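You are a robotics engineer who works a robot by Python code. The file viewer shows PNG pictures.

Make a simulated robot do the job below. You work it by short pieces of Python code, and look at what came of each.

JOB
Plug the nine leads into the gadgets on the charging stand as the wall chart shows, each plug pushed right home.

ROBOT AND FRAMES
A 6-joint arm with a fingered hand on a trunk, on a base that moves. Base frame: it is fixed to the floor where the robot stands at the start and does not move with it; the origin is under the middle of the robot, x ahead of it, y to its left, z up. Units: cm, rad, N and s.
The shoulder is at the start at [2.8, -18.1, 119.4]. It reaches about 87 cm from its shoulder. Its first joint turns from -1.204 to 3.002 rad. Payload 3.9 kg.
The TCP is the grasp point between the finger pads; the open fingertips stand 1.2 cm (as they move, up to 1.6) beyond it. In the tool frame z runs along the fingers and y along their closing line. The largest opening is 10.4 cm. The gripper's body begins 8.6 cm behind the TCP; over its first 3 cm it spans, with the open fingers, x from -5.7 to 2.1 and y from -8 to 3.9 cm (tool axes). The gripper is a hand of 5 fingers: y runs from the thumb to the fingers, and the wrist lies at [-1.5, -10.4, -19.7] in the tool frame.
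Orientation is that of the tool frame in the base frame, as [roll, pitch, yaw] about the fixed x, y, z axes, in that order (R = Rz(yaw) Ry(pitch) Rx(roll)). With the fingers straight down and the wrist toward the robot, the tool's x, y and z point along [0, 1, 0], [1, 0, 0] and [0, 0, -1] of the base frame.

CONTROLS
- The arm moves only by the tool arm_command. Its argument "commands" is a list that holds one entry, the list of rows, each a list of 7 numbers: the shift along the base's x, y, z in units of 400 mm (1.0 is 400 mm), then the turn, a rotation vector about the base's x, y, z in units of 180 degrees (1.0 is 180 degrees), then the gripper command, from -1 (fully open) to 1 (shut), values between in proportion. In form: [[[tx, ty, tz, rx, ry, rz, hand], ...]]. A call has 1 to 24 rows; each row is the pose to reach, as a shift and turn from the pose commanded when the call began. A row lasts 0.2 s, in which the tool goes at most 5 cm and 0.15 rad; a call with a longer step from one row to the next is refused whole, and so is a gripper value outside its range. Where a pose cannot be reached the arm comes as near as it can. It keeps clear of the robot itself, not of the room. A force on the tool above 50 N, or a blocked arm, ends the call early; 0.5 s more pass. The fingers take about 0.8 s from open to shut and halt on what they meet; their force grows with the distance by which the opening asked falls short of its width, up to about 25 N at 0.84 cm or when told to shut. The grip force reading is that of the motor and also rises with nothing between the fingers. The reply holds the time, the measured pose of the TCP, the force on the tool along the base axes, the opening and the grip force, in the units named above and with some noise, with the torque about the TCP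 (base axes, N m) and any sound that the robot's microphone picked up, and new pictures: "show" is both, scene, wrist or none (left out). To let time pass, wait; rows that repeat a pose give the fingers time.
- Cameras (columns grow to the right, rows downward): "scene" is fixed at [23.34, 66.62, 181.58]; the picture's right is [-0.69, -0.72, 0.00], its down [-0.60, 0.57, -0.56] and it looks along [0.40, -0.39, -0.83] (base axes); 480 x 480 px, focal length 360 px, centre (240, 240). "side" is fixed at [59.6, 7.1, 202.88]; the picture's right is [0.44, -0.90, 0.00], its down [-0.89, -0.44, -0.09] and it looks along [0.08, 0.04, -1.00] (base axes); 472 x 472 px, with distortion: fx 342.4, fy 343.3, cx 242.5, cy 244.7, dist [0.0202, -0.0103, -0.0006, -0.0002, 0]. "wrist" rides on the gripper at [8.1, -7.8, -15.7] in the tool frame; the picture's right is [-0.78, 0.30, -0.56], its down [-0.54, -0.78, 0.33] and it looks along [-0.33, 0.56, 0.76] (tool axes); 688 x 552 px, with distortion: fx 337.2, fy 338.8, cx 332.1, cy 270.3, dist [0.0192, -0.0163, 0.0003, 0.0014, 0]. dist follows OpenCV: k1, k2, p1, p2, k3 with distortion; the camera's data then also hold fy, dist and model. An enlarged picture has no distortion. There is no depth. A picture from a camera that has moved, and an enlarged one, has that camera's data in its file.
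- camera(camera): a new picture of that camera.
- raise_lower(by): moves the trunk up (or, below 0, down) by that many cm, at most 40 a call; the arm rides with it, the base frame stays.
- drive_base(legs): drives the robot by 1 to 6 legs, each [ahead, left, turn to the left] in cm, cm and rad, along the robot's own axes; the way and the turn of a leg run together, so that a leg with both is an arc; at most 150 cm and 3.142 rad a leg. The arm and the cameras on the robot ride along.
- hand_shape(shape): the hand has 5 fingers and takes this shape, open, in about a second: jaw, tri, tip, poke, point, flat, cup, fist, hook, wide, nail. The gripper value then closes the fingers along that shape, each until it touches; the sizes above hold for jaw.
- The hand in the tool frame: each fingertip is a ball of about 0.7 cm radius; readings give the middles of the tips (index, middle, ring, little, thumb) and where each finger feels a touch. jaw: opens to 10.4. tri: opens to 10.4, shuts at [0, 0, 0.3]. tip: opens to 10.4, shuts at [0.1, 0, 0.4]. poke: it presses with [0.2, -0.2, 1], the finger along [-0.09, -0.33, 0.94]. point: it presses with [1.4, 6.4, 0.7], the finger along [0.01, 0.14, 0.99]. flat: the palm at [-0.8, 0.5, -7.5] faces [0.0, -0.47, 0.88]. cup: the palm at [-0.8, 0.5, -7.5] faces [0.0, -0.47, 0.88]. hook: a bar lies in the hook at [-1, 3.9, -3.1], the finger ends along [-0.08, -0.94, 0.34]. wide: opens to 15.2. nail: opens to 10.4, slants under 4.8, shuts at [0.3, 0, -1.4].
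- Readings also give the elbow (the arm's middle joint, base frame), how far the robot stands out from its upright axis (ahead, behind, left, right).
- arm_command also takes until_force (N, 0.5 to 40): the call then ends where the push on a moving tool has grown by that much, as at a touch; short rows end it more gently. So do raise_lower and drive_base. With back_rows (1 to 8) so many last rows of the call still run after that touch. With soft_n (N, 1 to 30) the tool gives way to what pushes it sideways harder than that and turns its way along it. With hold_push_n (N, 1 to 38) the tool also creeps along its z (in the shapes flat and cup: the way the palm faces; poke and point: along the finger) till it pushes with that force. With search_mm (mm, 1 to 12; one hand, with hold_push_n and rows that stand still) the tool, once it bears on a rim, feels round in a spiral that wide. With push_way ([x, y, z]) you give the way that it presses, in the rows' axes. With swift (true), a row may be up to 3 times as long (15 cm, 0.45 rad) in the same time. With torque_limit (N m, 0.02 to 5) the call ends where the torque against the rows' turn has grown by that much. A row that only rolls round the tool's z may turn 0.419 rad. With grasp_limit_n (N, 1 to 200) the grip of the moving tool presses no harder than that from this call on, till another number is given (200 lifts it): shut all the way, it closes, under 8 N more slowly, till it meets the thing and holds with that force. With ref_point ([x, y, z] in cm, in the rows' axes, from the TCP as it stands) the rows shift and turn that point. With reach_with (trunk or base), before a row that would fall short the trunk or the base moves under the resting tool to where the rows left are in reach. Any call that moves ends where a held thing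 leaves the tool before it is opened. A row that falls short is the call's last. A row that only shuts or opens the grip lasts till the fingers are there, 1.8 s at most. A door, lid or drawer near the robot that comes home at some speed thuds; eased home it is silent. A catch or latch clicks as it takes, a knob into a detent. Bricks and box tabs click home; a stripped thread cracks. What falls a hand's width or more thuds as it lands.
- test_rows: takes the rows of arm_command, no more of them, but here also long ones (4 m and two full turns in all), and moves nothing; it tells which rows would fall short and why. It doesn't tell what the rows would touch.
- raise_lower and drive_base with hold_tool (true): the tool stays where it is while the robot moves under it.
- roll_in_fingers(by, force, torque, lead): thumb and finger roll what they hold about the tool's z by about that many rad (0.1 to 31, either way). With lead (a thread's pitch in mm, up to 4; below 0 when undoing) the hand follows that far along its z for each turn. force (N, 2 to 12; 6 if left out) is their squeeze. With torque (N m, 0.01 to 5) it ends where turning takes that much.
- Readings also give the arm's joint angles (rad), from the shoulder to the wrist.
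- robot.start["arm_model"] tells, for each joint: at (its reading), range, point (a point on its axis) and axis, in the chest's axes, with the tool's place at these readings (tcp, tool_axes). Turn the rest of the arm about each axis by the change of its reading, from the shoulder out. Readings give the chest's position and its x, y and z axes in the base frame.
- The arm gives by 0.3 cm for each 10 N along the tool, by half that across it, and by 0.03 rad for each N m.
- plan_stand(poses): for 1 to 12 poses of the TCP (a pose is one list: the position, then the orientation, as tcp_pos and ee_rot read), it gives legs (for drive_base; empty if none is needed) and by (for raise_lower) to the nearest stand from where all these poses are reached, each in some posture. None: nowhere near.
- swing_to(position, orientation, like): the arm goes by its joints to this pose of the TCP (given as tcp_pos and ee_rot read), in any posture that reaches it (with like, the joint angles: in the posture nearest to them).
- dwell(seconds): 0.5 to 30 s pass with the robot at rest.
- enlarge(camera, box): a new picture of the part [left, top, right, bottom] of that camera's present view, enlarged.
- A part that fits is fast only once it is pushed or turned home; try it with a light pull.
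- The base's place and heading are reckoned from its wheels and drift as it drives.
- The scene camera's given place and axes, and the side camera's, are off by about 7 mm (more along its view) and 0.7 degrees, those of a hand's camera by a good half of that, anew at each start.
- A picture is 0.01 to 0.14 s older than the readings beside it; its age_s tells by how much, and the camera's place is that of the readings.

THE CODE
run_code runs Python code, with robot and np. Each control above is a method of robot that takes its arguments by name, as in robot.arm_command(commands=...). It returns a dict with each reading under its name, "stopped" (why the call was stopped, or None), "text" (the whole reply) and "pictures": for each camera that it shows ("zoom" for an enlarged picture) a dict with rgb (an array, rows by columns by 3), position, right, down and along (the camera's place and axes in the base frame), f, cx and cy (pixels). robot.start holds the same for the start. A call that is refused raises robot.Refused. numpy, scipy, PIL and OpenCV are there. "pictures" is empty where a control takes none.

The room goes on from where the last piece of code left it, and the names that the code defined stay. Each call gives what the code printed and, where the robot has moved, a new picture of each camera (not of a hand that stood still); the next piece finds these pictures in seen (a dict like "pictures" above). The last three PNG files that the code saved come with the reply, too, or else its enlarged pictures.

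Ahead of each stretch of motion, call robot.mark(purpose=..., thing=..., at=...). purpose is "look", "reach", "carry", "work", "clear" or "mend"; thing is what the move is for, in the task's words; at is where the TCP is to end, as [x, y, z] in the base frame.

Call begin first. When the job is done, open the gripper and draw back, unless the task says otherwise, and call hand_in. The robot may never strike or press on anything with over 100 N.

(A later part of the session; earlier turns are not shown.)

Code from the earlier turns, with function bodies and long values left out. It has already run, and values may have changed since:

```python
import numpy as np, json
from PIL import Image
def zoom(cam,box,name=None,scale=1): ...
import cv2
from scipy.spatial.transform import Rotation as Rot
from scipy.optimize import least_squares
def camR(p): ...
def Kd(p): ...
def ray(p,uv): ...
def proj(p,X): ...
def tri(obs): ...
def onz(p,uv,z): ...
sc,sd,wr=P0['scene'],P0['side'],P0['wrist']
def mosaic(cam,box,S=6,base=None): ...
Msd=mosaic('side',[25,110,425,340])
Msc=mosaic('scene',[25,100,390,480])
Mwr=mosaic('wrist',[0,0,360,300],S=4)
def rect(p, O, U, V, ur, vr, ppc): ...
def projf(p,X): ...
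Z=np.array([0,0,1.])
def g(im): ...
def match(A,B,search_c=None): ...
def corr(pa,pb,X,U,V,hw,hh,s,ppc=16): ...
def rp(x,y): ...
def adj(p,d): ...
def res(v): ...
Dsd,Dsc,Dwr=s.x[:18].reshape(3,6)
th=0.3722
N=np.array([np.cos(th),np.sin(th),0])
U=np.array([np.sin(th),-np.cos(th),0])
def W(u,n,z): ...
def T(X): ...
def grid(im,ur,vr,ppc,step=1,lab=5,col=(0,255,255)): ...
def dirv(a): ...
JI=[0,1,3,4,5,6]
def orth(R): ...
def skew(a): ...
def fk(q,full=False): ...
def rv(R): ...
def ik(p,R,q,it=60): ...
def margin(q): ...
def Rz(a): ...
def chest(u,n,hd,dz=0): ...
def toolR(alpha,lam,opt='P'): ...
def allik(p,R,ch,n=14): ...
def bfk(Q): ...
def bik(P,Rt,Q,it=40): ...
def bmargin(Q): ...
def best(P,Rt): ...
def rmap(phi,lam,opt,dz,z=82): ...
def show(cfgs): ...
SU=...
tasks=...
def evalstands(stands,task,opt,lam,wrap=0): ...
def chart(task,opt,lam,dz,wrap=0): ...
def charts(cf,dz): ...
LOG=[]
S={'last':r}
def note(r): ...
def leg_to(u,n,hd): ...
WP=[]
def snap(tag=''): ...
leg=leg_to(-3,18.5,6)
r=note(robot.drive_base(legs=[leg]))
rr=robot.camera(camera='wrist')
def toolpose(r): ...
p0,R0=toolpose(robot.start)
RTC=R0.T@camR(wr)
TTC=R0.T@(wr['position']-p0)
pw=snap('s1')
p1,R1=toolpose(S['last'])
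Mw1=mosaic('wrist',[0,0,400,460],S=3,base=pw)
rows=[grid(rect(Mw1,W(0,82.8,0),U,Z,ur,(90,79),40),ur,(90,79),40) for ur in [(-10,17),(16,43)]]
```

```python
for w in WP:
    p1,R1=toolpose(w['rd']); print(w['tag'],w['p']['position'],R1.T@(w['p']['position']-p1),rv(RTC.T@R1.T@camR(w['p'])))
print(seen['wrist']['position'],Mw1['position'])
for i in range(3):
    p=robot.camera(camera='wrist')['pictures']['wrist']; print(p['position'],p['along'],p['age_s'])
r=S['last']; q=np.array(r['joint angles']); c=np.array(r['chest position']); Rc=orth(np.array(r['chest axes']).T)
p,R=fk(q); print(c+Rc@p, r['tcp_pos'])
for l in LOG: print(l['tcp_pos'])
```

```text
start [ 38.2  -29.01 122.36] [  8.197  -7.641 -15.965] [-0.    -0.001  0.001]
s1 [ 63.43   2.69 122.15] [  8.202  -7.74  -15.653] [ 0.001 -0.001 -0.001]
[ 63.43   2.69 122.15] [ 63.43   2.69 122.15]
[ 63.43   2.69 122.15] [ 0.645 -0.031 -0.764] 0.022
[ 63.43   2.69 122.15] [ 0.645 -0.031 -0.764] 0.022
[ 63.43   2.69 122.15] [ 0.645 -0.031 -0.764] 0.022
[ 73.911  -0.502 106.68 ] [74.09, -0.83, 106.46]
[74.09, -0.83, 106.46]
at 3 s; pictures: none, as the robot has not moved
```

```python
from scipy.spatial.transform import Slerp
from scipy.interpolate import PchipInterpolator
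def gval(w): return float(np.clip(1-2*w/10.4,-1,1))
S['g']=-1.
def cur(): return toolpose(S['last'])
def mkrows(wps,g=None,vmax=4.0,wmax=0.13,minrows=1,gwin=(0,1),start=None,ease=True):
    # wps: list of (position, R); smooth path through them
    p,R=start or cur(); P=[p]+[np.array(w[0],float) for w in wps]; Rs=[R]+[w[1] for w in wps]
    L=[max(np.linalg.norm(P[i+1]-P[i])/vmax,np.linalg.norm(rv(Rs[i+1]@Rs[i].T))/wmax,1e-3) for i in range(len(wps))]
    s=np.r_[0,np.cumsum(L)]
    fP=PchipInterpolator(s,np.array(P)); fR=Slerp(s,Rot.from_matrix(np.array(Rs)))
    n=max(minrows,int(np.ceil(s[-1])))
    while True:
        t=np.arange(n+1)/n
        if ease and n>=3:
            v=np.ones(n); v[0]=.6; v[-1]=.45
            if n>=6: v[-2]=.8
            t=np.r_[0,np.cumsum(v)]/v.sum()
        ss=np.clip(t*s[-1],0,s[-1]); PP=fP(ss); RR=fR(ss).as_matrix()
        if np.linalg.norm(np.diff(PP,axis=0),axis=1).max()<=min(4.9,vmax*1.2) and max(np.linalg.norm(rv(RR[i+1]@RR[i].T)) for i in range(n))<=0.146: break
        n+=1
    g0=S['g']; g=g0 if g is None else g
    gs=g0+(g-g0)*np.clip((np.arange(n+1)/n-gwin[0])/(gwin[1]-gwin[0]),0,1)
    return PP,RR,gs
def torows(PP,RR,gs):
    out=[];prev=np.zeros(3)
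    for i in range(1,len(PP)):
        w=rv(RR[i]@RR[0].T); a=np.linalg.norm(w)
        out.append([*((PP[i]-PP[0])/40),*(w/np.pi),float(gs[i])])
    return [[float(x) for x in r] for r in out]
def brief(r):
    print('t',r['clock'],'tcp',T(r['tcp_pos']),'F',T(r['ft_force']),'w',r['gripper_width'],'gf',r['finger_force'],'q',np.array(r['joint angles'])[JI],'stop',r['stopped'])
    ex=[l for l in r['text'].split('\n') if l.split(':')[0] not in ('clock','tcp_pos','ee_rot','ft_force','moment','gripper_width','finger_force','shape','fingertips','joint angles','elbow','trunk travel left (down, up)','robot x, y, heading','stands out','chest position','chest axes')]
    if ex: print('   ',ex)
def test(wps,**k):
    PP,RR,gs=mkrows(wps,**k); rows=torows(PP,RR,gs)
    if len(rows)>24: rows=[rows[int(i)] for i in np.linspace(0,len(rows)-1,24)]
    return robot.test_rows(commands=[rows])['text']
def move(wps,g=None,quiet=False,kw={},**k):
    PP,RR,gs=mkrows(wps,g,**k); i=0
    while i<len(PP)-1:
        j=min(i+24,len(PP)-1)
        r=note(robot.arm_command(commands=[torows(PP[i:j+1],RR[i:j+1],gs[i:j+1])],**kw)); S['g']=float(gs[j]); i=j
        if r['stopped']: break
    if not quiet: brief(r)
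    return r
def simpath(wps,**k):
    PP,RR,gs=mkrows(wps,**k); r=S['last']; q=np.array(r['joint angles']); c=np.array(r['chest position']); Rc=orth(np.array(r['chest axes']).T)
    Q=[];E=[]
    for p,R in zip(PP,RR):
        q,e=ik(Rc.T@(p-c),Rc.T@R,q); Q.append(q);E.append(e)
    Q=np.array(Q)
    print('rows',len(PP)-1,'err %.4f'%max(E),'margin %.2f'%bmargin(Q).min(),'min|j6| %.2f'%np.abs(Q[:,5]).min(),'maxstep %.2f'%np.abs(np.diff(Q,axis=0)).max(),'end',Q[-1][JI])
    return Q
Rg=toolR(94,15); tgt=W(39.5,71.0,88.5)
wps=[(tgt,Rg)]
simpath(wps); print(test(wps))
robot.mark(purpose='reach',thing='small plug of the white lead for BACKUP DRIVE DATA',at=list(W(39.5,71,81)))
r=move(wps,g=gval(2.3),vmax=3.5); print(r['fingertips'])
pw=snap('h1'); p1,R1=cur(); print(R1.T@(pw['position']-p1), p1-tgt, rv(R1@Rg.T))
```

```text
rows 6 err 0.0816 margin 0.31 min|j6| 0.67 maxstep 0.31 end [-0.052  1.332  1.712  1.443 -0.806  0.223]
would fall short: row 2, 3, 4, 5, 6 (row 2: the arm can't take that pose from this posture; short by 2.3 cm and 0.035 rad; another posture of the arm reaches the last pose; with reach_with the robot looks for a place from which the rows are in reach)
fingertips at the last pose, as now bent (base frame): [[85.5, -8.3, 88.6], [81.0, -12.9, 93.0], [81.3, -14.7, 93.4], [81.8, -15.9, 93.7], [74.9, -13.4, 88.5]]
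t 4.3 tcp [ 29.876  69.021 103.13 ] F [-0.575 -0.098 -0.4  ] w 8.73 gf 0.0 q [ 0.237  1.408  2.176  1.189 -1.253  0.654] stop None
    ["out of reach, approached as far as the arm can: row 2 (row 2: the arm can't take that pose from this posture; short by 2.3 cm and 0.017 rad)", "joints allow a turn about the tool's z of: [0.524, 0.0]"]
[[-0.04, 4.62, 0.57], [-0.92, -0.4, -4.63], [-2.49, -0.73, -5.51], [-3.54, -0.84, -6.07], [0.02, -4.81, 0.27]]
[  8.115  -7.901 -15.868] [-5.343  8.245 14.63 ] [-0.192 -0.093  0.044]
at 4 s; pictures: scene, wrist, side
```

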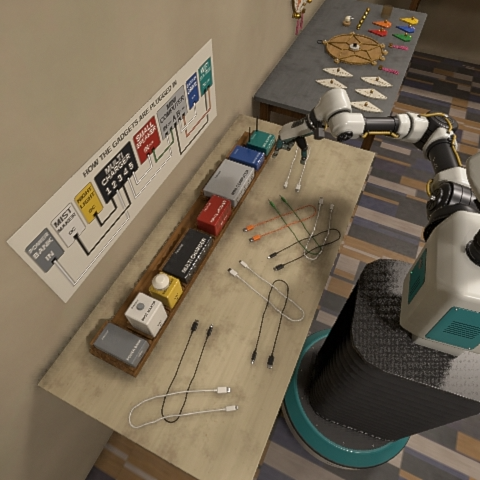

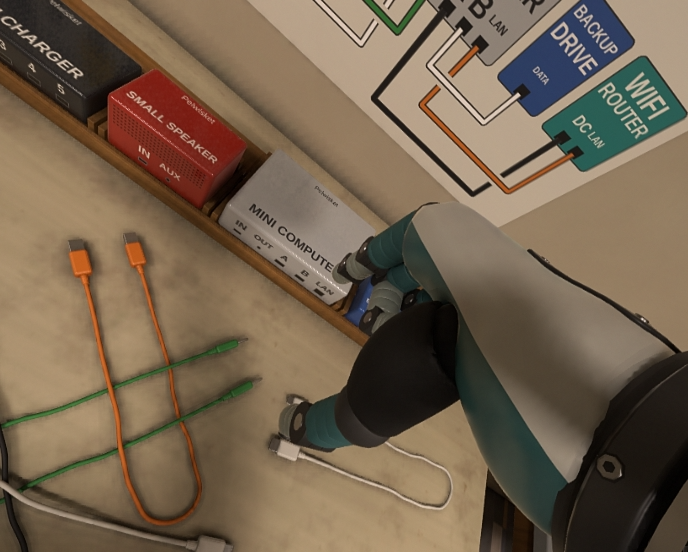

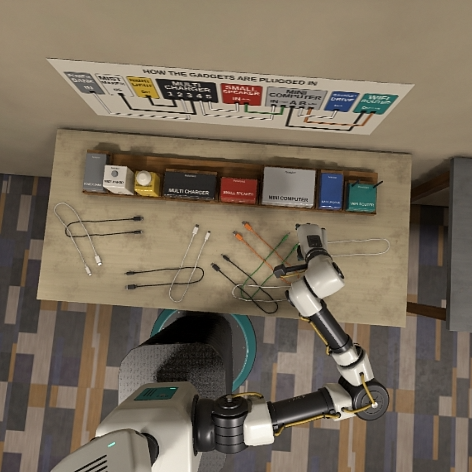

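```python
def bcond(Q):
    pc,Rc,ax,pt=bfk(np.atleast_2d(Q)); Jt=np.concatenate([np.cross(ax,pc[:,None]-pt)/30,ax],2)
    return np.linalg.svd(Jt,compute_uv=False)[:,-1]*np.sign(np.linalg.det(Jt))
def chestnow():
    r=S['last']; return np.array(r['chest position']),orth(np.array(r['chest axes']).T)
def qnow(): 
    c,Rc=chestnow(); p,R=cur(); q=np.array(S['last']['joint angles']); return q
print(bcond(qnow()))
for z in (88.5,81):
  for lam in (15,25):
    for q in allik(W(39.5,71,z),toolR(94,lam),chestnow(),20): print(z,lam,q[JI],bcond(q))
for nm,p,R in [('A',W(40,66.4,81),toolR(94,15)),('ins',W(42,81,84),toolR(0,15)),('mid',W(42,76,86),toolR(50,15)),('insB',W(31,81,84),toolR(0,15)),('insR',W(54,81,84),toolR(0,15))]:
    for q in allik(p,R,chestnow(),20): print(nm,q[JI],bcond(q))
```

```text
[-0.017]
88.5 15 [-0.02   1.307  1.706  1.424 -0.838  0.219] [-0.11]
88.5 15 [-0.669  1.772  1.411 -0.331  0.385  2.308] [-0.099]
88.5 15 [ 0.106  1.212  1.263 -1.488  0.941  2.834] [0.17]
88.5 15 [-0.628  2.036  1.569  2.757 -0.271 -0.503] [0.021]
88.5 25 [ 0.055  1.272  1.574  1.673 -0.892  0.057] [-0.139]
88.5 25 [ 0.168  1.144  1.126 -1.344  1.036  2.724] [0.183]
81 15 [ 0.065  1.041  1.579  1.258 -0.913  0.073] [-0.221]
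81 15 [ 0.14   1.037  1.137 -1.578  0.91   2.694] [0.248]
81 15 [-0.993  1.999  1.572  1.165  0.237  1.021] [-0.069]
81 15 [-1.068  2.217  1.213 -2.432 -0.46  -1.4  ] [0.218]
81 25 [ 0.129  1.045  1.439  1.521 -0.947 -0.073] [-0.217]
81 25 [ 0.21   0.986  0.977 -1.419  1.014  2.567] [0.232]
81 25 [-1.136  2.024  1.397  0.968  0.535  1.356] [-0.195]
A [-0.393  1.432  1.735  1.499 -0.455  0.211] [-0.063]
A [-0.212  1.236  1.3   -1.26   0.679  2.663] [0.144]
A [-0.832  1.682  1.532  0.088  0.215  1.795] [-0.053]
ins [ 0.692  0.389  1.111 -0.316 -1.484  1.573] [-0.333]
mid [ 0.248  0.828  1.639  0.48  -1.204  0.986] [-0.281]
mid [ 0.277  1.068  1.373 -2.334  1.029 -2.355] [0.289]
mid [-0.868  2.016  1.622  0.398 -0.351  2.428] [0.161]
mid [-0.888  2.184  1.313 -1.578  0.161 -1.732] [-0.059]
insB [ 0.675  0.168  1.218 -0.519 -1.604  1.62 ] [-0.393]
insR [ 0.839  0.564  0.744 -0.195 -1.217  1.476] [-0.197]
at 4 s; pictures: none, as the robot has not moved
```

```python
def goalq(p,R,near=None,sign=-1):
    q=qnow() if near is None else near
    sols=[s for s in allik(p,R,chestnow(),16)]
    c,Rc=chestnow(); s,e=ik(Rc.T@(p-c),Rc.T@R,q)
    if e<2e-3: sols.append(s)
    sols=[s for s in sols if bcond(s)[0]*sign>0 and s[5]<0 and s[1]<1.6]
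    if not sols: return None
    return min(sols,key=lambda s:np.linalg.norm(s-q))
def jpath(p,R,n=6,lift=0,qg=None):
    q=qnow(); qg=goalq(p,R) if qg is None else qg; c,Rc=chestnow(); pc,Rcur=cur()
    if qg is None: raise Exception('no ik')
    p_,R_=fk(q); dp=pc-(c+Rc@p_); dR=rv(Rcur@(Rc@R_).T); out=[]
    for t in np.linspace(0,1,n+1)[1:]:
        pp,RR=fk(q+(qg-q)*t)
        out.append((c+Rc@pp+dp*(1-t)+Z*lift*np.sin(np.pi*t),Rot.from_rotvec(dR*(1-t)).as_matrix()@Rc@RR))
    out[-1]=(np.array(p),R)
    return out
def ok(txt): return not ('short' in txt.split('\n')[0] and 'no row' not in txt.split('\n')[0].lower())
tgt=W(39.3,71.3,87.0)
wps=jpath(tgt,Rg)
for p,R in wps: print(T(p))
Q=simpath(wps); print(bcond(Q)); print(test(wps))
```

```text
[ 31.077  69.993 100.854]
[32.426 70.775 98.409]
[33.925 71.334 95.795]
[35.573 71.635 93.016]
[37.367 71.637 90.079]
[39.3 71.3 87. ]
rows 5 err 0.0001 margin 0.35 min|j6| 0.90 maxstep 0.13 end [ 0.032  1.214  1.68   1.356 -0.897  0.192]
[-0.024 -0.048 -0.081 -0.111 -0.137 -0.148]
every row is in reach
fingertips at the last pose, as now bent (base frame): [[84.3, -8.3, 86.8], [81.0, -12.3, 91.8], [81.5, -14.1, 92.2], [81.9, -15.2, 92.5], [76.5, -12.1, 87.1]]
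at 4 s; pictures: scene, wrist, side
```

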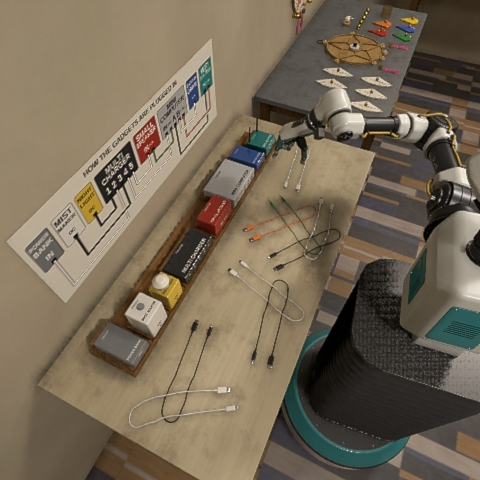

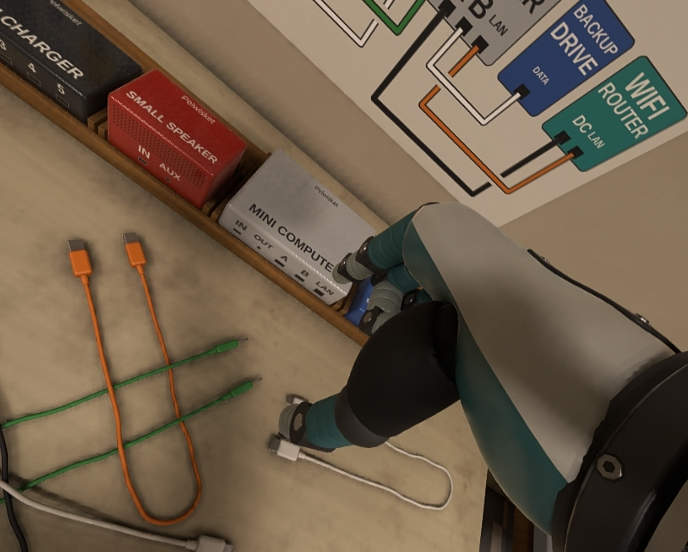

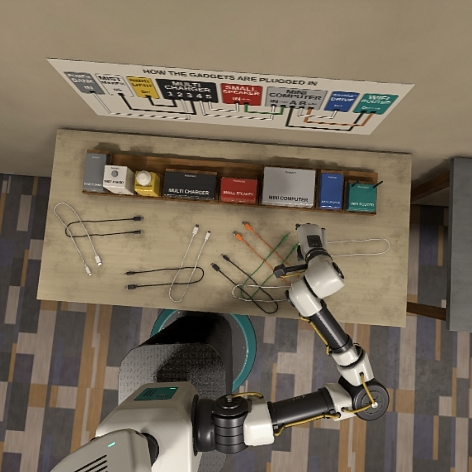

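```python
Mw2=mosaic('wrist',[0,0,400,460],S=3,base=pw)
S['g']=gval(8.7)
def go(wps,g=None,kw={},quiet=False,**k):
    t=test(wps,**k)
    if not t.startswith('every row'): raise Exception(t)
    return move(wps,g=g,kw=kw,quiet=quiet,**k)
r=go(wps,g=gval(2.3),vmax=3.5); print(r['fingertips'])
pw=snap('h1'); p1,R1=cur(); print(R1.T@(pw['position']-p1), p1-tgt, rv(R1@Rg.T))
Mw3=mosaic('wrist',[0,0,400,460],S=3,base=pw)
zoom('wrist',[220,250,420,450],'a.png',1.5)
zoom('scene',[255,125,335,205],'b.png',2)
```

```text
t 6.3 tcp [38.744 71.195 87.13 ] F [-0.813 -0.434  0.   ] w 3.73 gf 0.0 q [ 0.003  1.223  1.717  1.332 -0.878  0.234] stop None
    ["joints allow a turn about the tool's z of: [1.571, -1.396]"]
[[0.07, 2.71, -1.45], [-0.88, -0.29, -4.76], [-2.49, -0.73, -5.51], [-3.61, -0.81, -6.19], [0.22, -1.89, -1.5]]
[  8.126  -7.816 -15.848] [-0.3   0.48  0.13] [ 0.001 -0.001 -0.001]
at 7 s; pictures: scene, wrist, side, a.png, b.png
```

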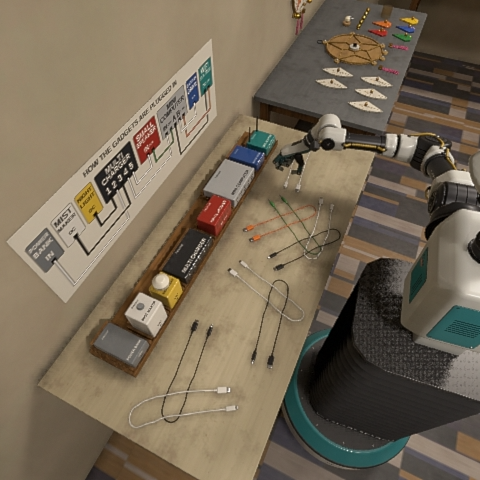

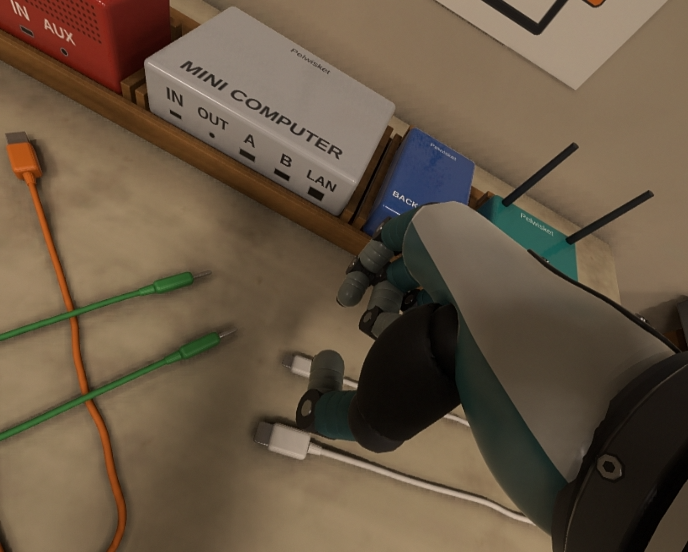

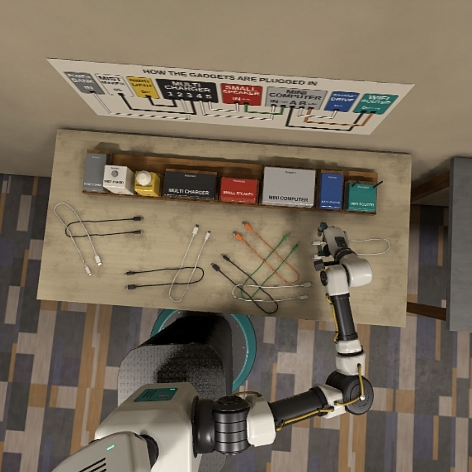

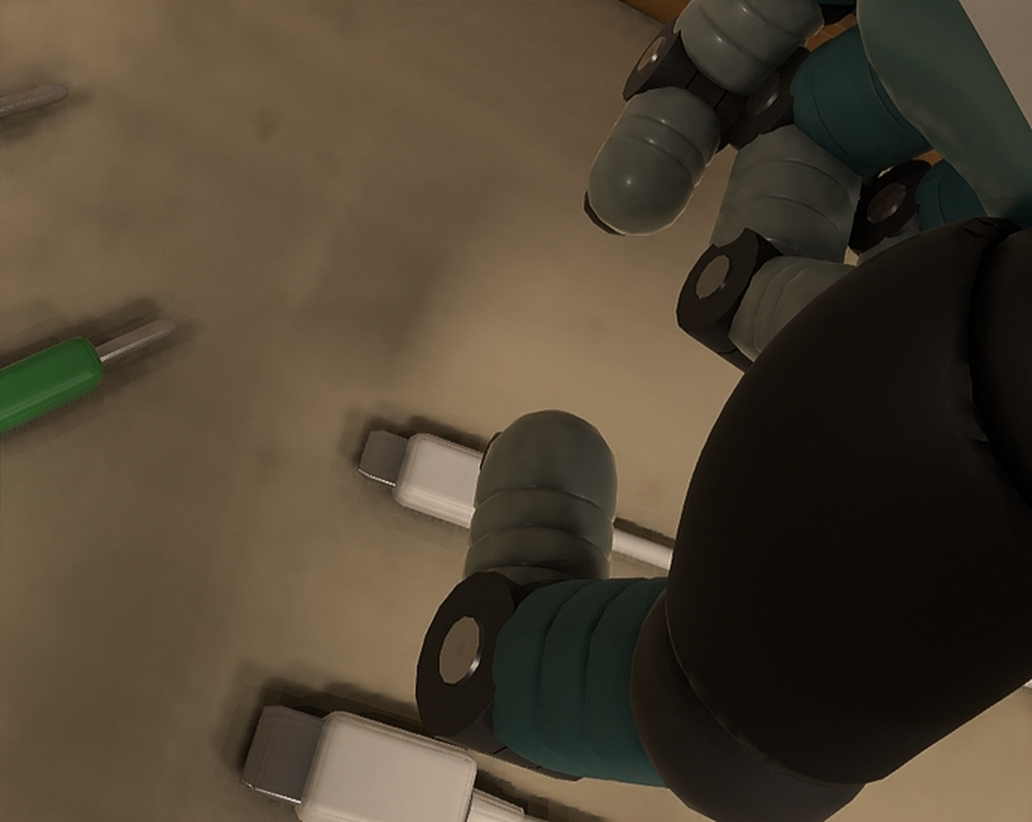

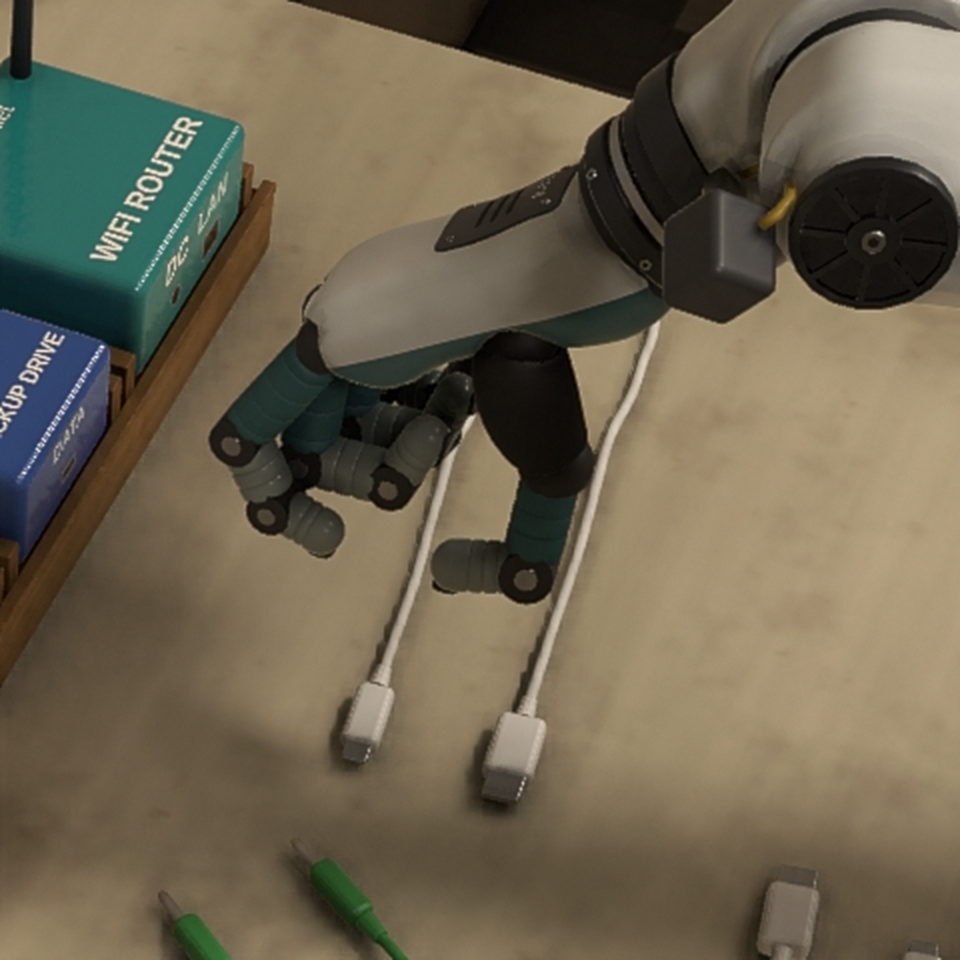

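```python
# world = table frame (u,n,z); BT maps nominal base frame -> table frame
BT=np.array([U,N,Z])
eU,eN,eZ=np.eye(3)
PICS={}
def addpic(name,ims,kind,stand=0):
    ims=ims if isinstance(ims,list) else [ims]
    PICS[name]=dict(ims=ims,kind=kind,stand=stand,pos=BT@np.array(ims[0]['position']),R=BT@camR(ims[0]),jit=np.zeros(6),obs={})
CAL=dict(mount=np.zeros(6),stand={0:np.zeros(6),1:np.zeros(6)},piv={0:np.array([0,0,85.]),1:np.array([20,70,85.])})
def rmat(v): return cv2.Rodrigues(np.array(v,float))[0]
def picpose(P,mount=None,st=None,jit=None):
    mount=CAL['mount'] if mount is None else mount; jit=P['jit'] if jit is None else jit
    st=CAL['stand'][P['stand']] if st is None else st; pv=CAL['piv'][P['stand']]
    p,R=P['pos'],P['R']
    if P['kind']=='wrist': p=p+R@mount[:3]; R=R@rmat(mount[3:])
    p=p+jit[:3]; R=rmat(jit[3:])@R
    Rs=rmat(st[3:]); return Rs@(p-pv)+pv+st[:3],Rs@R
def cams(name):
    P=PICS[name]; p,R=picpose(P); out=[]
    for im in P['ims']:
        q=dict(im); q['position']=p; q['right'],q['down'],q['along']=R.T; out.append(q)
    return out
def bestcam(cs,X,pad=0):
    b=None
    for c in cs:
        uv=projf(c,X); h,w=c['rgb'].shape[:2]
        if (uv[:,0]>pad).all() and (uv[:,0]<w-pad).all() and (uv[:,1]>pad).all() and (uv[:,1]<h-pad).all() and (b is None or c['f']>b['f']): b=c
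    return b
def tonorm(c,X):
    v=(X-c['position'])@camR(c); return v[:2]/v[2]
addpic('sd',Msd,'fix');addpic('sc',Msc,'fix');addpic('w0',Mwr,'wrist');addpic('w1',Mw1,'wrist',1);addpic('w2',Mw2,'wrist',1);addpic('w3',Mw3,'wrist',1)
PICS['sd']['jit']=np.r_[BT@Dsd[:3],BT@Dsd[3:]];PICS['sc']['jit']=np.r_[BT@Dsc[:3],BT@Dsc[3:]]
rows=[grid(rect(cams('sd')[0],[0,0,z],eU,eN,ur,(97,81),22),ur,(97,81),22) for ur,z in [((-45,5),87),((4,60),87)]]
w=max(r.shape[1] for r in rows); rows=[np.pad(r,((0,0),(0,w-r.shape[1]),(0,0))) for r in rows]
rows.append(np.pad(grid(rect(cams('w3')[0],[0,82.8,0],eU,eZ,(8,38),(90,80),40),(8,38),(90,80),40),((0,0),(0,w-1200),(0,0))))
Image.fromarray(np.vstack(rows)).save('a.png')
```

```text
at 7 s; pictures: a.png
```

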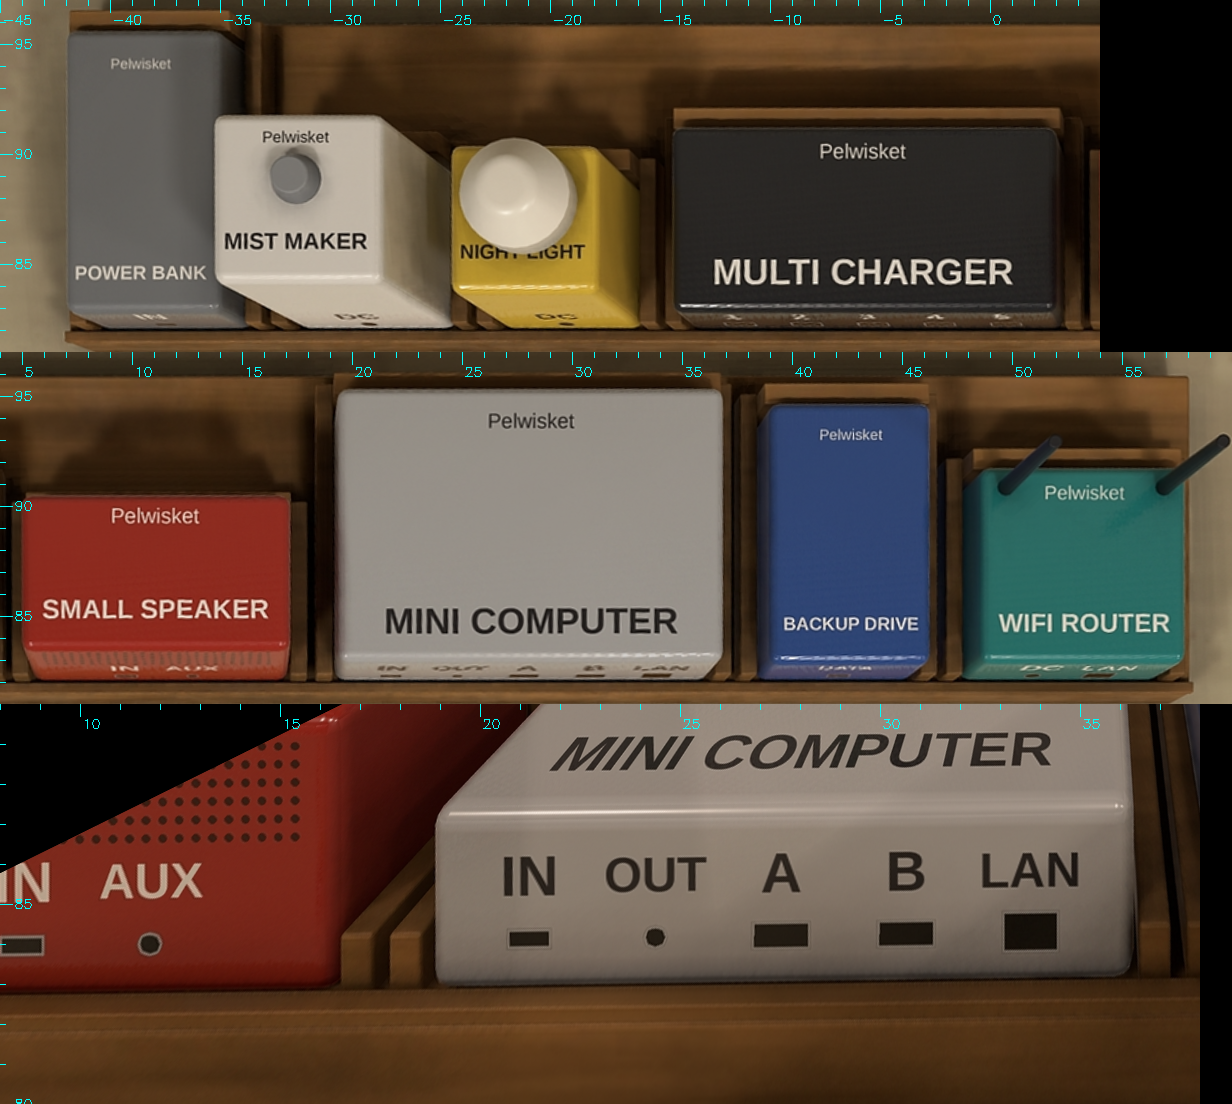

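```python
LM={}
def hp(im,ppc):
    a=g(im); a=np.log(a+25); return cv2.GaussianBlur(a,(0,0),max(.6,ppc*.025))-cv2.GaussianBlur(a,(0,0),ppc*.35)
def axes(l): return (eU,eN) if l['pl']=='top' else (eU,eZ)
def corners(X,a,b,hw,hh): return np.array([X+a*i*hw+b*j*hh for i in(-1,1) for j in(-1,1)])
def hit(c,nrm,X0,ax):
    v=camR(c)@np.r_[nrm,1]; o=c['position']; return o+v*(X0[ax]-o[ax])/v[ax]
def setlm(name,pl,X,hw,hh,ref,grp,sym=False):
    l=dict(pl=pl,X=np.array(X,float),hw=hw,hh=hh,ref=ref,grp=grp); a,b=axes(l)
    c=bestcam(cams(ref),corners(l['X'],a,b,hw,hh))
    if sym:
        for s in (.9,.3):
            A=hp(rect(c,l['X'],a,b,(-hw-s-.3,hw+s+.3),(-hh-s-.3,hh+s+.3),50),50); m=int(round((s+.3)*50))
            dx,dy,mx=match(A[m:-m,m:-m][::-1,::-1],A[15:-15,15:-15]); l['X']=l['X']+(a*dx+b*dy)/100
    for P in PICS.values(): P['obs'].pop(name,None)
    PICS[ref]['obs'][name]=(tonorm(c,l['X']),1.0); LM[name]=l; return l
def observe(pn,s=1.0,thr=.6,names=None):
    P=PICS[pn]; cs=cams(pn); n=0; rc={}
    for k,l in LM.items():
        if l['ref']==pn or (names and k not in names): continue
        P['obs'].pop(k,None)
        if l.get('off'): continue
        a,b=axes(l); ax=2 if l['pl']=='top' else 1
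        c=bestcam(cs,corners(l['X'],a,b,l['hw']+.1,l['hh']+.1))
        if c is None: continue
        v=l['X']-c['position']; d=np.linalg.norm(v); inc=(-v[2] if ax==2 else v[1])/d
        if inc<.16: continue
        if l['ref'] not in rc: rc[l['ref']]=cams(l['ref'])
        cr=bestcam(rc[l['ref']],corners(l['X'],a,b,l['hw'],l['hh'])) or rc[l['ref']][0]
        Xr=hit(cr,PICS[l['ref']]['obs'][k][0],l['X'],ax); ppc=30; e=.4
        A=hp(rect(cr,Xr,a,b,(-l['hw']-e,l['hw']+e),(-l['hh']-e,l['hh']+e),ppc),ppc)[12:-12,12:-12]
        B=hp(rect(c,l['X'],a,b,(-l['hw']-e-s,l['hw']+e+s),(-l['hh']-e-s,l['hh']+e+s),ppc),ppc)[12:-12,12:-12]
        dx,dy,mx=match(A,B)
        if mx>thr and max(abs(dx),abs(dy))<s*ppc-1.5:
            P['obs'][k]=(tonorm(c,l['X']+(a*dx+b*dy)/ppc),mx); n+=1
    return n
tops={'PB':(86.83,[(-38.6,94.1,1.5,.45),(-40,84.6,1.6,.5),(-36.9,84.6,1.4,.5)]),'MIST':(92.8,[(-31.6,90.8,1.6,.4),(-33.6,86,1.3,.55),(-30.2,86,1.9,.55)]),
'NIGHT':(90.4,[(-23.4,85.4,.9,.4),(-19.3,85.4,1,.4)]),'CH':(87,[(-5.8,90.1,2,.5),(-10.5,84.6,2.2,.8),(-5.5,84.6,2,.8),(-1,84.6,2.1,.8)]),
'SP':(89.76,[(11,89.5,2,.5),(7.8,85.3,2,.6),(13.3,85.3,2.6,.6)]),'PC':(87.33,[(28.1,93.8,2,.5),(23.2,84.7,1.9,.8),(27.6,84.7,2,.8),(32.8,84.7,2,.8)]),
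'DR':(86.72,[(42.6,93.2,1.5,.45),(41.2,84.6,1.7,.5),(44.5,84.6,1.3,.5)]),'RO':(86.96,[(53.2,90.6,1.9,.5),(50.7,84.7,1.4,.6),(54.8,84.7,2.3,.6)])}
o=cams('sd')[0]['position']
for gname,(z,L) in tops.items():
    for i,(u,n,hw,hh) in enumerate(L):
        X=np.array([u,n,87.]); X=o+(X-o)*(z-o[2])/(87-o[2]); setlm('t%s%d'%(gname,i),'top',X,hw,hh,'sd','t'+gname)
for pn in ('sc','w0','w1','w2','w3'): print(pn,observe(pn,1.4))
def solve(free_pics=None,free_lm=True,free_mount=True,free_stands=None,verbose=True):
    pn=list(PICS) if free_pics is None else free_pics
    sts=[s for s in CAL['stand'] if s!=0] if free_stands is None else free_stands
    ln=[k for k in LM] if free_lm else []
    v0=np.r_[CAL['mount'],np.concatenate([CAL['stand'][s] for s in sts]+[np.zeros(0)]),np.concatenate([PICS[p]['jit'] for p in pn]),np.concatenate([LM[k]['X'] for k in ln]+[np.zeros(0)])]
    i1=6+6*len(sts); i2=i1+6*len(pn); li={k:i for i,k in enumerate(LM)}; XA=np.array([l['X'] for l in LM.values()])
    pre={p:(np.array([li[k] for k in PICS[p]['obs']],int),np.array([o[0] for o in PICS[p]['obs'].values()]).reshape(-1,2),np.array([1. if o[1]>.8 else 2. for o in PICS[p]['obs'].values()])) for p in pn}
    grps={}
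    for k,l in LM.items(): grps.setdefault(l['grp'],[]).append(li[k])
    socks=[li[k] for k in LM if k.startswith('s_')]; fr=[li[k] for k,l in LM.items() if l['pl']=='front']
    m0=CAL['mount'].copy()
    def res(v,split=False):
        mount=v[:6]; st=dict(CAL['stand']); st.update({s:v[6+6*i:12+6*i] for i,s in enumerate(sts)}); X=v[i2:].reshape(-1,3) if free_lm else XA
        r=[mount/[.3,.3,.3,.005,.005,.005] if free_mount else (mount-m0)/1e-4]; per={}
        for s in sts: r.append((st[s]-CAL.get('stprior',{}).get(s,0))/[1.5,1.5,.1,.001,.001,.02])
        for i,p in enumerate(pn):
            P=PICS[p]; j=v[i1+6*i:i1+6*i+6]
            r.append(j/([.5,.5,.5,.008,.008,.008] if P['kind']=='fix' else [JS[0]]*3+[JS[1]]*3))
            ix,uv,w=pre[p]
            if len(ix):
                c,R=picpose(P,mount,st[P['stand']],j); q=(X[ix]-c)@R; e=(q[:,:2]/q[:,2:]-uv)*q[:,2:]
                sg=(.012+.0003*q[:,2:])*w[:,None]; per[p]=e; e=(e/sg).ravel(); r.append(np.sign(e)*np.sqrt(2*(np.sqrt(1+e*e)-1)))
        if free_lm:
            for gname,ix in grps.items():
                a=X[ix,2 if gname[0]=='t' else 1]; r.append((a-a.mean())/.02)
            if len(socks)>1: r.append((X[socks,2]-X[socks,2].mean())/.02); r.append((X[fr,1]-X[fr,1].mean()-np.polyfit(X[fr,0],X[fr,1],1)[0]*(X[fr,0]-X[fr,0].mean()))/.05)
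            r.append(((X-XA)/3).ravel())
        return per if split else np.concatenate(r)
    s=least_squares(res,v0,method='lm',max_nfev=15*len(v0)); v=s.x
    CAL['mount']=v[:6].copy()
    for i,s_ in enumerate(sts): CAL['stand'][s_]=v[6+6*i:12+6*i].copy()
    for i,p in enumerate(pn): PICS[p]['jit']=v[i1+6*i:i1+6*i+6].copy()
    for k,X in zip(ln,v[i2:].reshape(-1,3)): LM[k]['X']=X.copy()
    if verbose:
        per=res(v,True); print('mount',CAL['mount'],{s_:CAL['stand'][s_] for s_ in sts})
        for p in pn: print(p,len(pre[p][0]),'rms %.3f'%(np.sqrt((per[p]**2).mean()) if p in per else 0),'jit',PICS[p]['jit'])
JS=[.08,.002]
solve()
for pn in ('sc','w0','w1','w2','w3'): observe(pn,.4)
solve()
```

```text
sc 25
w0 2
w1 10
w2 8
w3 4
mount [ 0.149  0.036  0.056 -0.001  0.001  0.003] {1: array([ 0.4  ,  0.079, -0.005, -0.   ,  0.   , -0.008])}
sd 25 rms 0.006 jit [-0.267  0.162 -0.832 -0.005  0.    -0.008]
sc 25 rms 0.006 jit [-0.098 -0.198  0.695  0.007 -0.007  0.008]
w0 2 rms 0.001 jit [ 0.004  0.002  0.006  0.    -0.    -0.   ]
w1 10 rms 0.002 jit [ 0.018 -0.016  0.052  0.001 -0.     0.   ]
w2 8 rms 0.003 jit [-0.015 -0.001 -0.033 -0.001  0.    -0.001]
w3 4 rms 0.002 jit [-0.002  0.017 -0.022 -0.    -0.    -0.   ]
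mount [ 0.164  0.036  0.047 -0.002  0.001  0.003] {1: array([ 0.42 ,  0.048, -0.003, -0.   ,  0.   , -0.008])}
sd 25 rms 0.006 jit [-0.246  0.152 -0.826 -0.005 -0.    -0.008]
sc 25 rms 0.006 jit [-0.069 -0.194  0.677  0.007 -0.008  0.008]
w0 2 rms 0.001 jit [ 0.006  0.002  0.005  0.    -0.    -0.   ]
w1 10 rms 0.002 jit [ 0.018 -0.015  0.051  0.001 -0.     0.   ]
w2 8 rms 0.002 jit [-0.015 -0.001 -0.036 -0.001  0.    -0.001]
w3 4 rms 0.002 jit [-0.002  0.016 -0.017 -0.    -0.    -0.   ]
at 7 s; pictures: none, as the robot has not moved
```

```python
SK={'PB':'C','MIST':'D','NIGHT':'D','C1':'A','C2':'A','C3':'A','C4':'A','C5':'A','SIN':'C','AUX':'G','PIN':'C','OUT':'G','PA':'A','PBB':'A','PLAN':'L','DATA':'C','RDC':'D','RLAN':'L'}
SG={'PB':'PB','MIST':'MIST','NIGHT':'NIGHT','SIN':'SP','AUX':'SP','DATA':'DR','RDC':'RO','RLAN':'RO'}
for k in SK: SG.setdefault(k,'CH' if k[0]=='C' else 'PC')
SH={'A':(.9,.5),'C':(.75,.42),'D':(.52,.52),'G':(.45,.45),'L':(.9,.7)}
LW={'AUX':1.35,'OUT':1.35,'PLAN':1.35,'RLAN':1.35,'DATA':1.4,'MIST':1.1,'NIGHT':1.1,'RDC':1.1,'PB':.85,'SIN':.85,'PIN':.85}
def setsock(k,ref,X=None):
    X=LM['s_'+k]['X'] if X is None else X
    l=setlm('s_'+k,'front',X,*SH[SK[k]],ref,'f'+SG[k],sym=True)
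    setlm('l_'+k,'front',l['X']+[0,0,1.55],LW.get(k,.7),.65,ref,'f'+SG[k]); return l['X']
for k in SK:
    ref={'PC':'w3','DR':'w0','RO':'w0','SP':'w1'}.get(SG[k],'w1' if k in('C3','C4','C5') else 'sc')
    print(k,setsock(k,ref,[SU[k],82.8,84.2]))
for pn in ('sc','w0','w1','w2','w3'): print(observe(pn,.6),end=' ')
solve()
for pn in ('sc','w0','w1','w2','w3'): observe(pn,.3)
solve()
for k in SK: print(k,LM['s_'+k]['X'],[p for p in PICS if 's_'+k in PICS[p]['obs']])
print({k:round(l['X'][2],2) for k,l in LM.items() if k.endswith('0')})
```

```text
PB [-38.306  82.8    84.097]
MIST [-28.852  82.8    84.114]
NIGHT [-19.694  82.8    84.134]
C1 [-11.627  82.8    84.147]
C2 [-8.535 82.8   84.147]
C3 [-5.627 82.8   84.19 ]
C4 [-2.531 82.8   84.192]
C5 [ 0.566 82.8   84.194]
SIN [ 9.808 82.8   84.212]
AUX [12.908 82.8   84.215]
PIN [22.092 82.8   84.251]
OUT [25.203 82.8   84.253]
PA [28.313 82.8   84.262]
PBB [31.421 82.8   84.267]
PLAN [34.523 82.8   84.285]
Traceback (most recent call last):
  File "code30", line 13, in <module>
    print(k,setsock(k,ref,[SU[k],82.8,84.2]))
            ~~~~~~~^^^^^^^^^^^^^^^^^^^^^^^^^
  File "code30", line 10, in setsock
    setlm('l_'+k,'front',l['X']+[0,0,1.55],LW.get(k,.7),.65,ref,'f'+SG[k]); return l['X']
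    ~~~~~^^^^^^^^^^^^^^^^^^^^^^^^^^^^^^^^^^^^^^^^^^^^^^^^^^^^^^^^^^^^^^^^^
  File "code29", line 17, in setlm
    PICS[ref]['obs'][name]=(tonorm(c,l['X']),1.0); LM[name]=l; return l
                            ~~~~~~^^^^^^^^^^
  File "code28", line 30, in tonorm
    v=(X-c['position'])@camR(c); return v[:2]/v[2]
         ~^^^^^^^^^^^^
TypeError: 'NoneType' object is not subscriptable
at 7 s; pictures: none, as the robot has not moved
```

```python
def setsock(k,ref,X=None):
    X=LM['s_'+k]['X'] if X is None else X
    l=setlm('s_'+k,'front',X,*SH[SK[k]],ref,'f'+SG[k],sym=True)
    try: setlm('l_'+k,'front',l['X']+[0,0,1.55],LW.get(k,.7),.65,ref,'f'+SG[k])
    except TypeError: setlm('l_'+k,'front',l['X']+[0,0,1.55],LW.get(k,.7),.65,'sc','f'+SG[k])
    return l['X']
for k in ('DATA','RDC','RLAN'): print(k,setsock(k,'w0',[SU[k],82.8,84.2]))
for pn in ('sc','w0','w1','w2','w3'): print(observe(pn,.6),end=' ')
solve()
for pn in ('sc','w0','w1','w2','w3'): observe(pn,.3)
solve()
for k in SK: print(k,LM['s_'+k]['X'],[p for p in PICS if 's_'+k in PICS[p]['obs']])
print({k:round(l['X'][2],2) for k,l in LM.items() if k.endswith('0')})
```

```text
DATA [43.005 82.8   84.301]
RDC [52.037 82.8   84.322]
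RLAN [55.127 82.8   84.333]
50 2 21 26 7 mount [ 0.11   0.085  0.066 -0.001  0.002  0.004] {1: array([ 0.442,  0.117,  0.003,  0.   ,  0.   , -0.008])}
sd 25 rms 0.005 jit [-0.177  0.125 -0.861 -0.005  0.    -0.009]
sc 61 rms 0.009 jit [ 0.001 -0.228  0.736  0.008 -0.007  0.007]
w0 7 rms 0.002 jit [ 0.002  0.     0.     0.     0.    -0.   ]
w1 31 rms 0.003 jit [ 0.029 -0.026  0.061  0.001 -0.     0.001]
w2 26 rms 0.002 jit [-0.011 -0.011 -0.028 -0.001  0.    -0.   ]
w3 17 rms 0.004 jit [-0.017  0.037 -0.031  0.    -0.001 -0.001]
mount [ 0.111  0.081  0.065 -0.001  0.002  0.005] {1: array([ 0.452,  0.134,  0.001,  0.   ,  0.   , -0.008])}
sd 25 rms 0.006 jit [-0.167  0.143 -0.841 -0.005  0.    -0.009]
sc 61 rms 0.009 jit [ 0.007 -0.204  0.743  0.008 -0.007  0.007]
w0 7 rms 0.002 jit [ 0.002  0.     0.002  0.     0.    -0.   ]
w1 31 rms 0.004 jit [ 0.032 -0.026  0.059  0.001  0.     0.001]
w2 26 rms 0.002 jit [-0.014 -0.01  -0.029 -0.001  0.    -0.001]
w3 17 rms 0.004 jit [-0.017  0.037 -0.029  0.    -0.001 -0.001]
PB [-38.328  82.854  84.289] ['sc']
MIST [-28.882  82.852  84.289] ['sc']
NIGHT [-19.729  82.85   84.289] ['sc']
C1 [-11.667  82.849  84.289] ['sc']
C2 [-8.578 82.848 84.289] ['sc']
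C3 [-5.522 82.846 84.289] ['sc', 'w1']
C4 [-2.437 82.845 84.288] ['sc', 'w1', 'w2']
C5 [ 0.652 82.844 84.288] ['sc', 'w1', 'w2']
SIN [ 9.869 82.839 84.292] ['sc', 'w1', 'w2', 'w3']
AUX [12.959 82.839 84.29 ] ['sc', 'w1', 'w2', 'w3']
PIN [22.181 82.838 84.29 ] ['sc', 'w1', 'w2', 'w3']
OUT [25.278 82.837 84.288] ['sc', 'w1', 'w2', 'w3']
PA [28.375 82.837 84.29 ] ['sc', 'w1', 'w2', 'w3']
PBB [31.47  82.837 84.289] ['sc', 'w1', 'w2', 'w3']
PLAN [34.56  82.842 84.292] ['sc', 'w1', 'w2', 'w3']
DATA [43.043 82.833 84.287] ['sc', 'w0', 'w1']
RDC [52.083 82.837 84.289] ['sc', 'w0']
RLAN [55.177 82.839 84.291] ['sc', 'w0']
{'tPB0': np.float64(86.87), 'tMIST0': np.float64(92.82), 'tNIGHT0': np.float64(90.81), 'tCH0': np.float64(87.0), 'tSP0': np.float64(89.79), 'tPC0': np.float64(87.4), 'tDR0': np.float64(86.79), 'tRO0': np.float64(87.0)}
at 7 s; pictures: none, as the robot has not moved
```

```python
za=zoom('wrist',[230,395,345,487]); zg=zoom('wrist',[135,260,250,352+10]); zo=zoom('wrist',[0,115,115,207]); zc=zoom('wrist',[260,320,375,412])
def tile(ims,cols=2):
    h=max(i.shape[0] for i in ims); w=max(i.shape[1] for i in ims)
    ims=[np.pad(i,((0,h-i.shape[0]),(0,w-i.shape[1]),(0,0))) for i in ims]
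    while len(ims)%cols: ims.append(np.zeros_like(ims[0]))
    return np.vstack([np.hstack(ims[i:i+cols]) for i in range(0,len(ims),cols)])
def bright(im,gm=.7): return (255*(im/255.)**gm).astype(np.uint8)
Image.fromarray(bright(tile([z['rgb'] for z in (za,zg,zo,zc)]))).save('a.png')
PICS['w3']['ims']+=[za,zg,zo,zc]
```

```text
at 7 s; pictures: a.png
```

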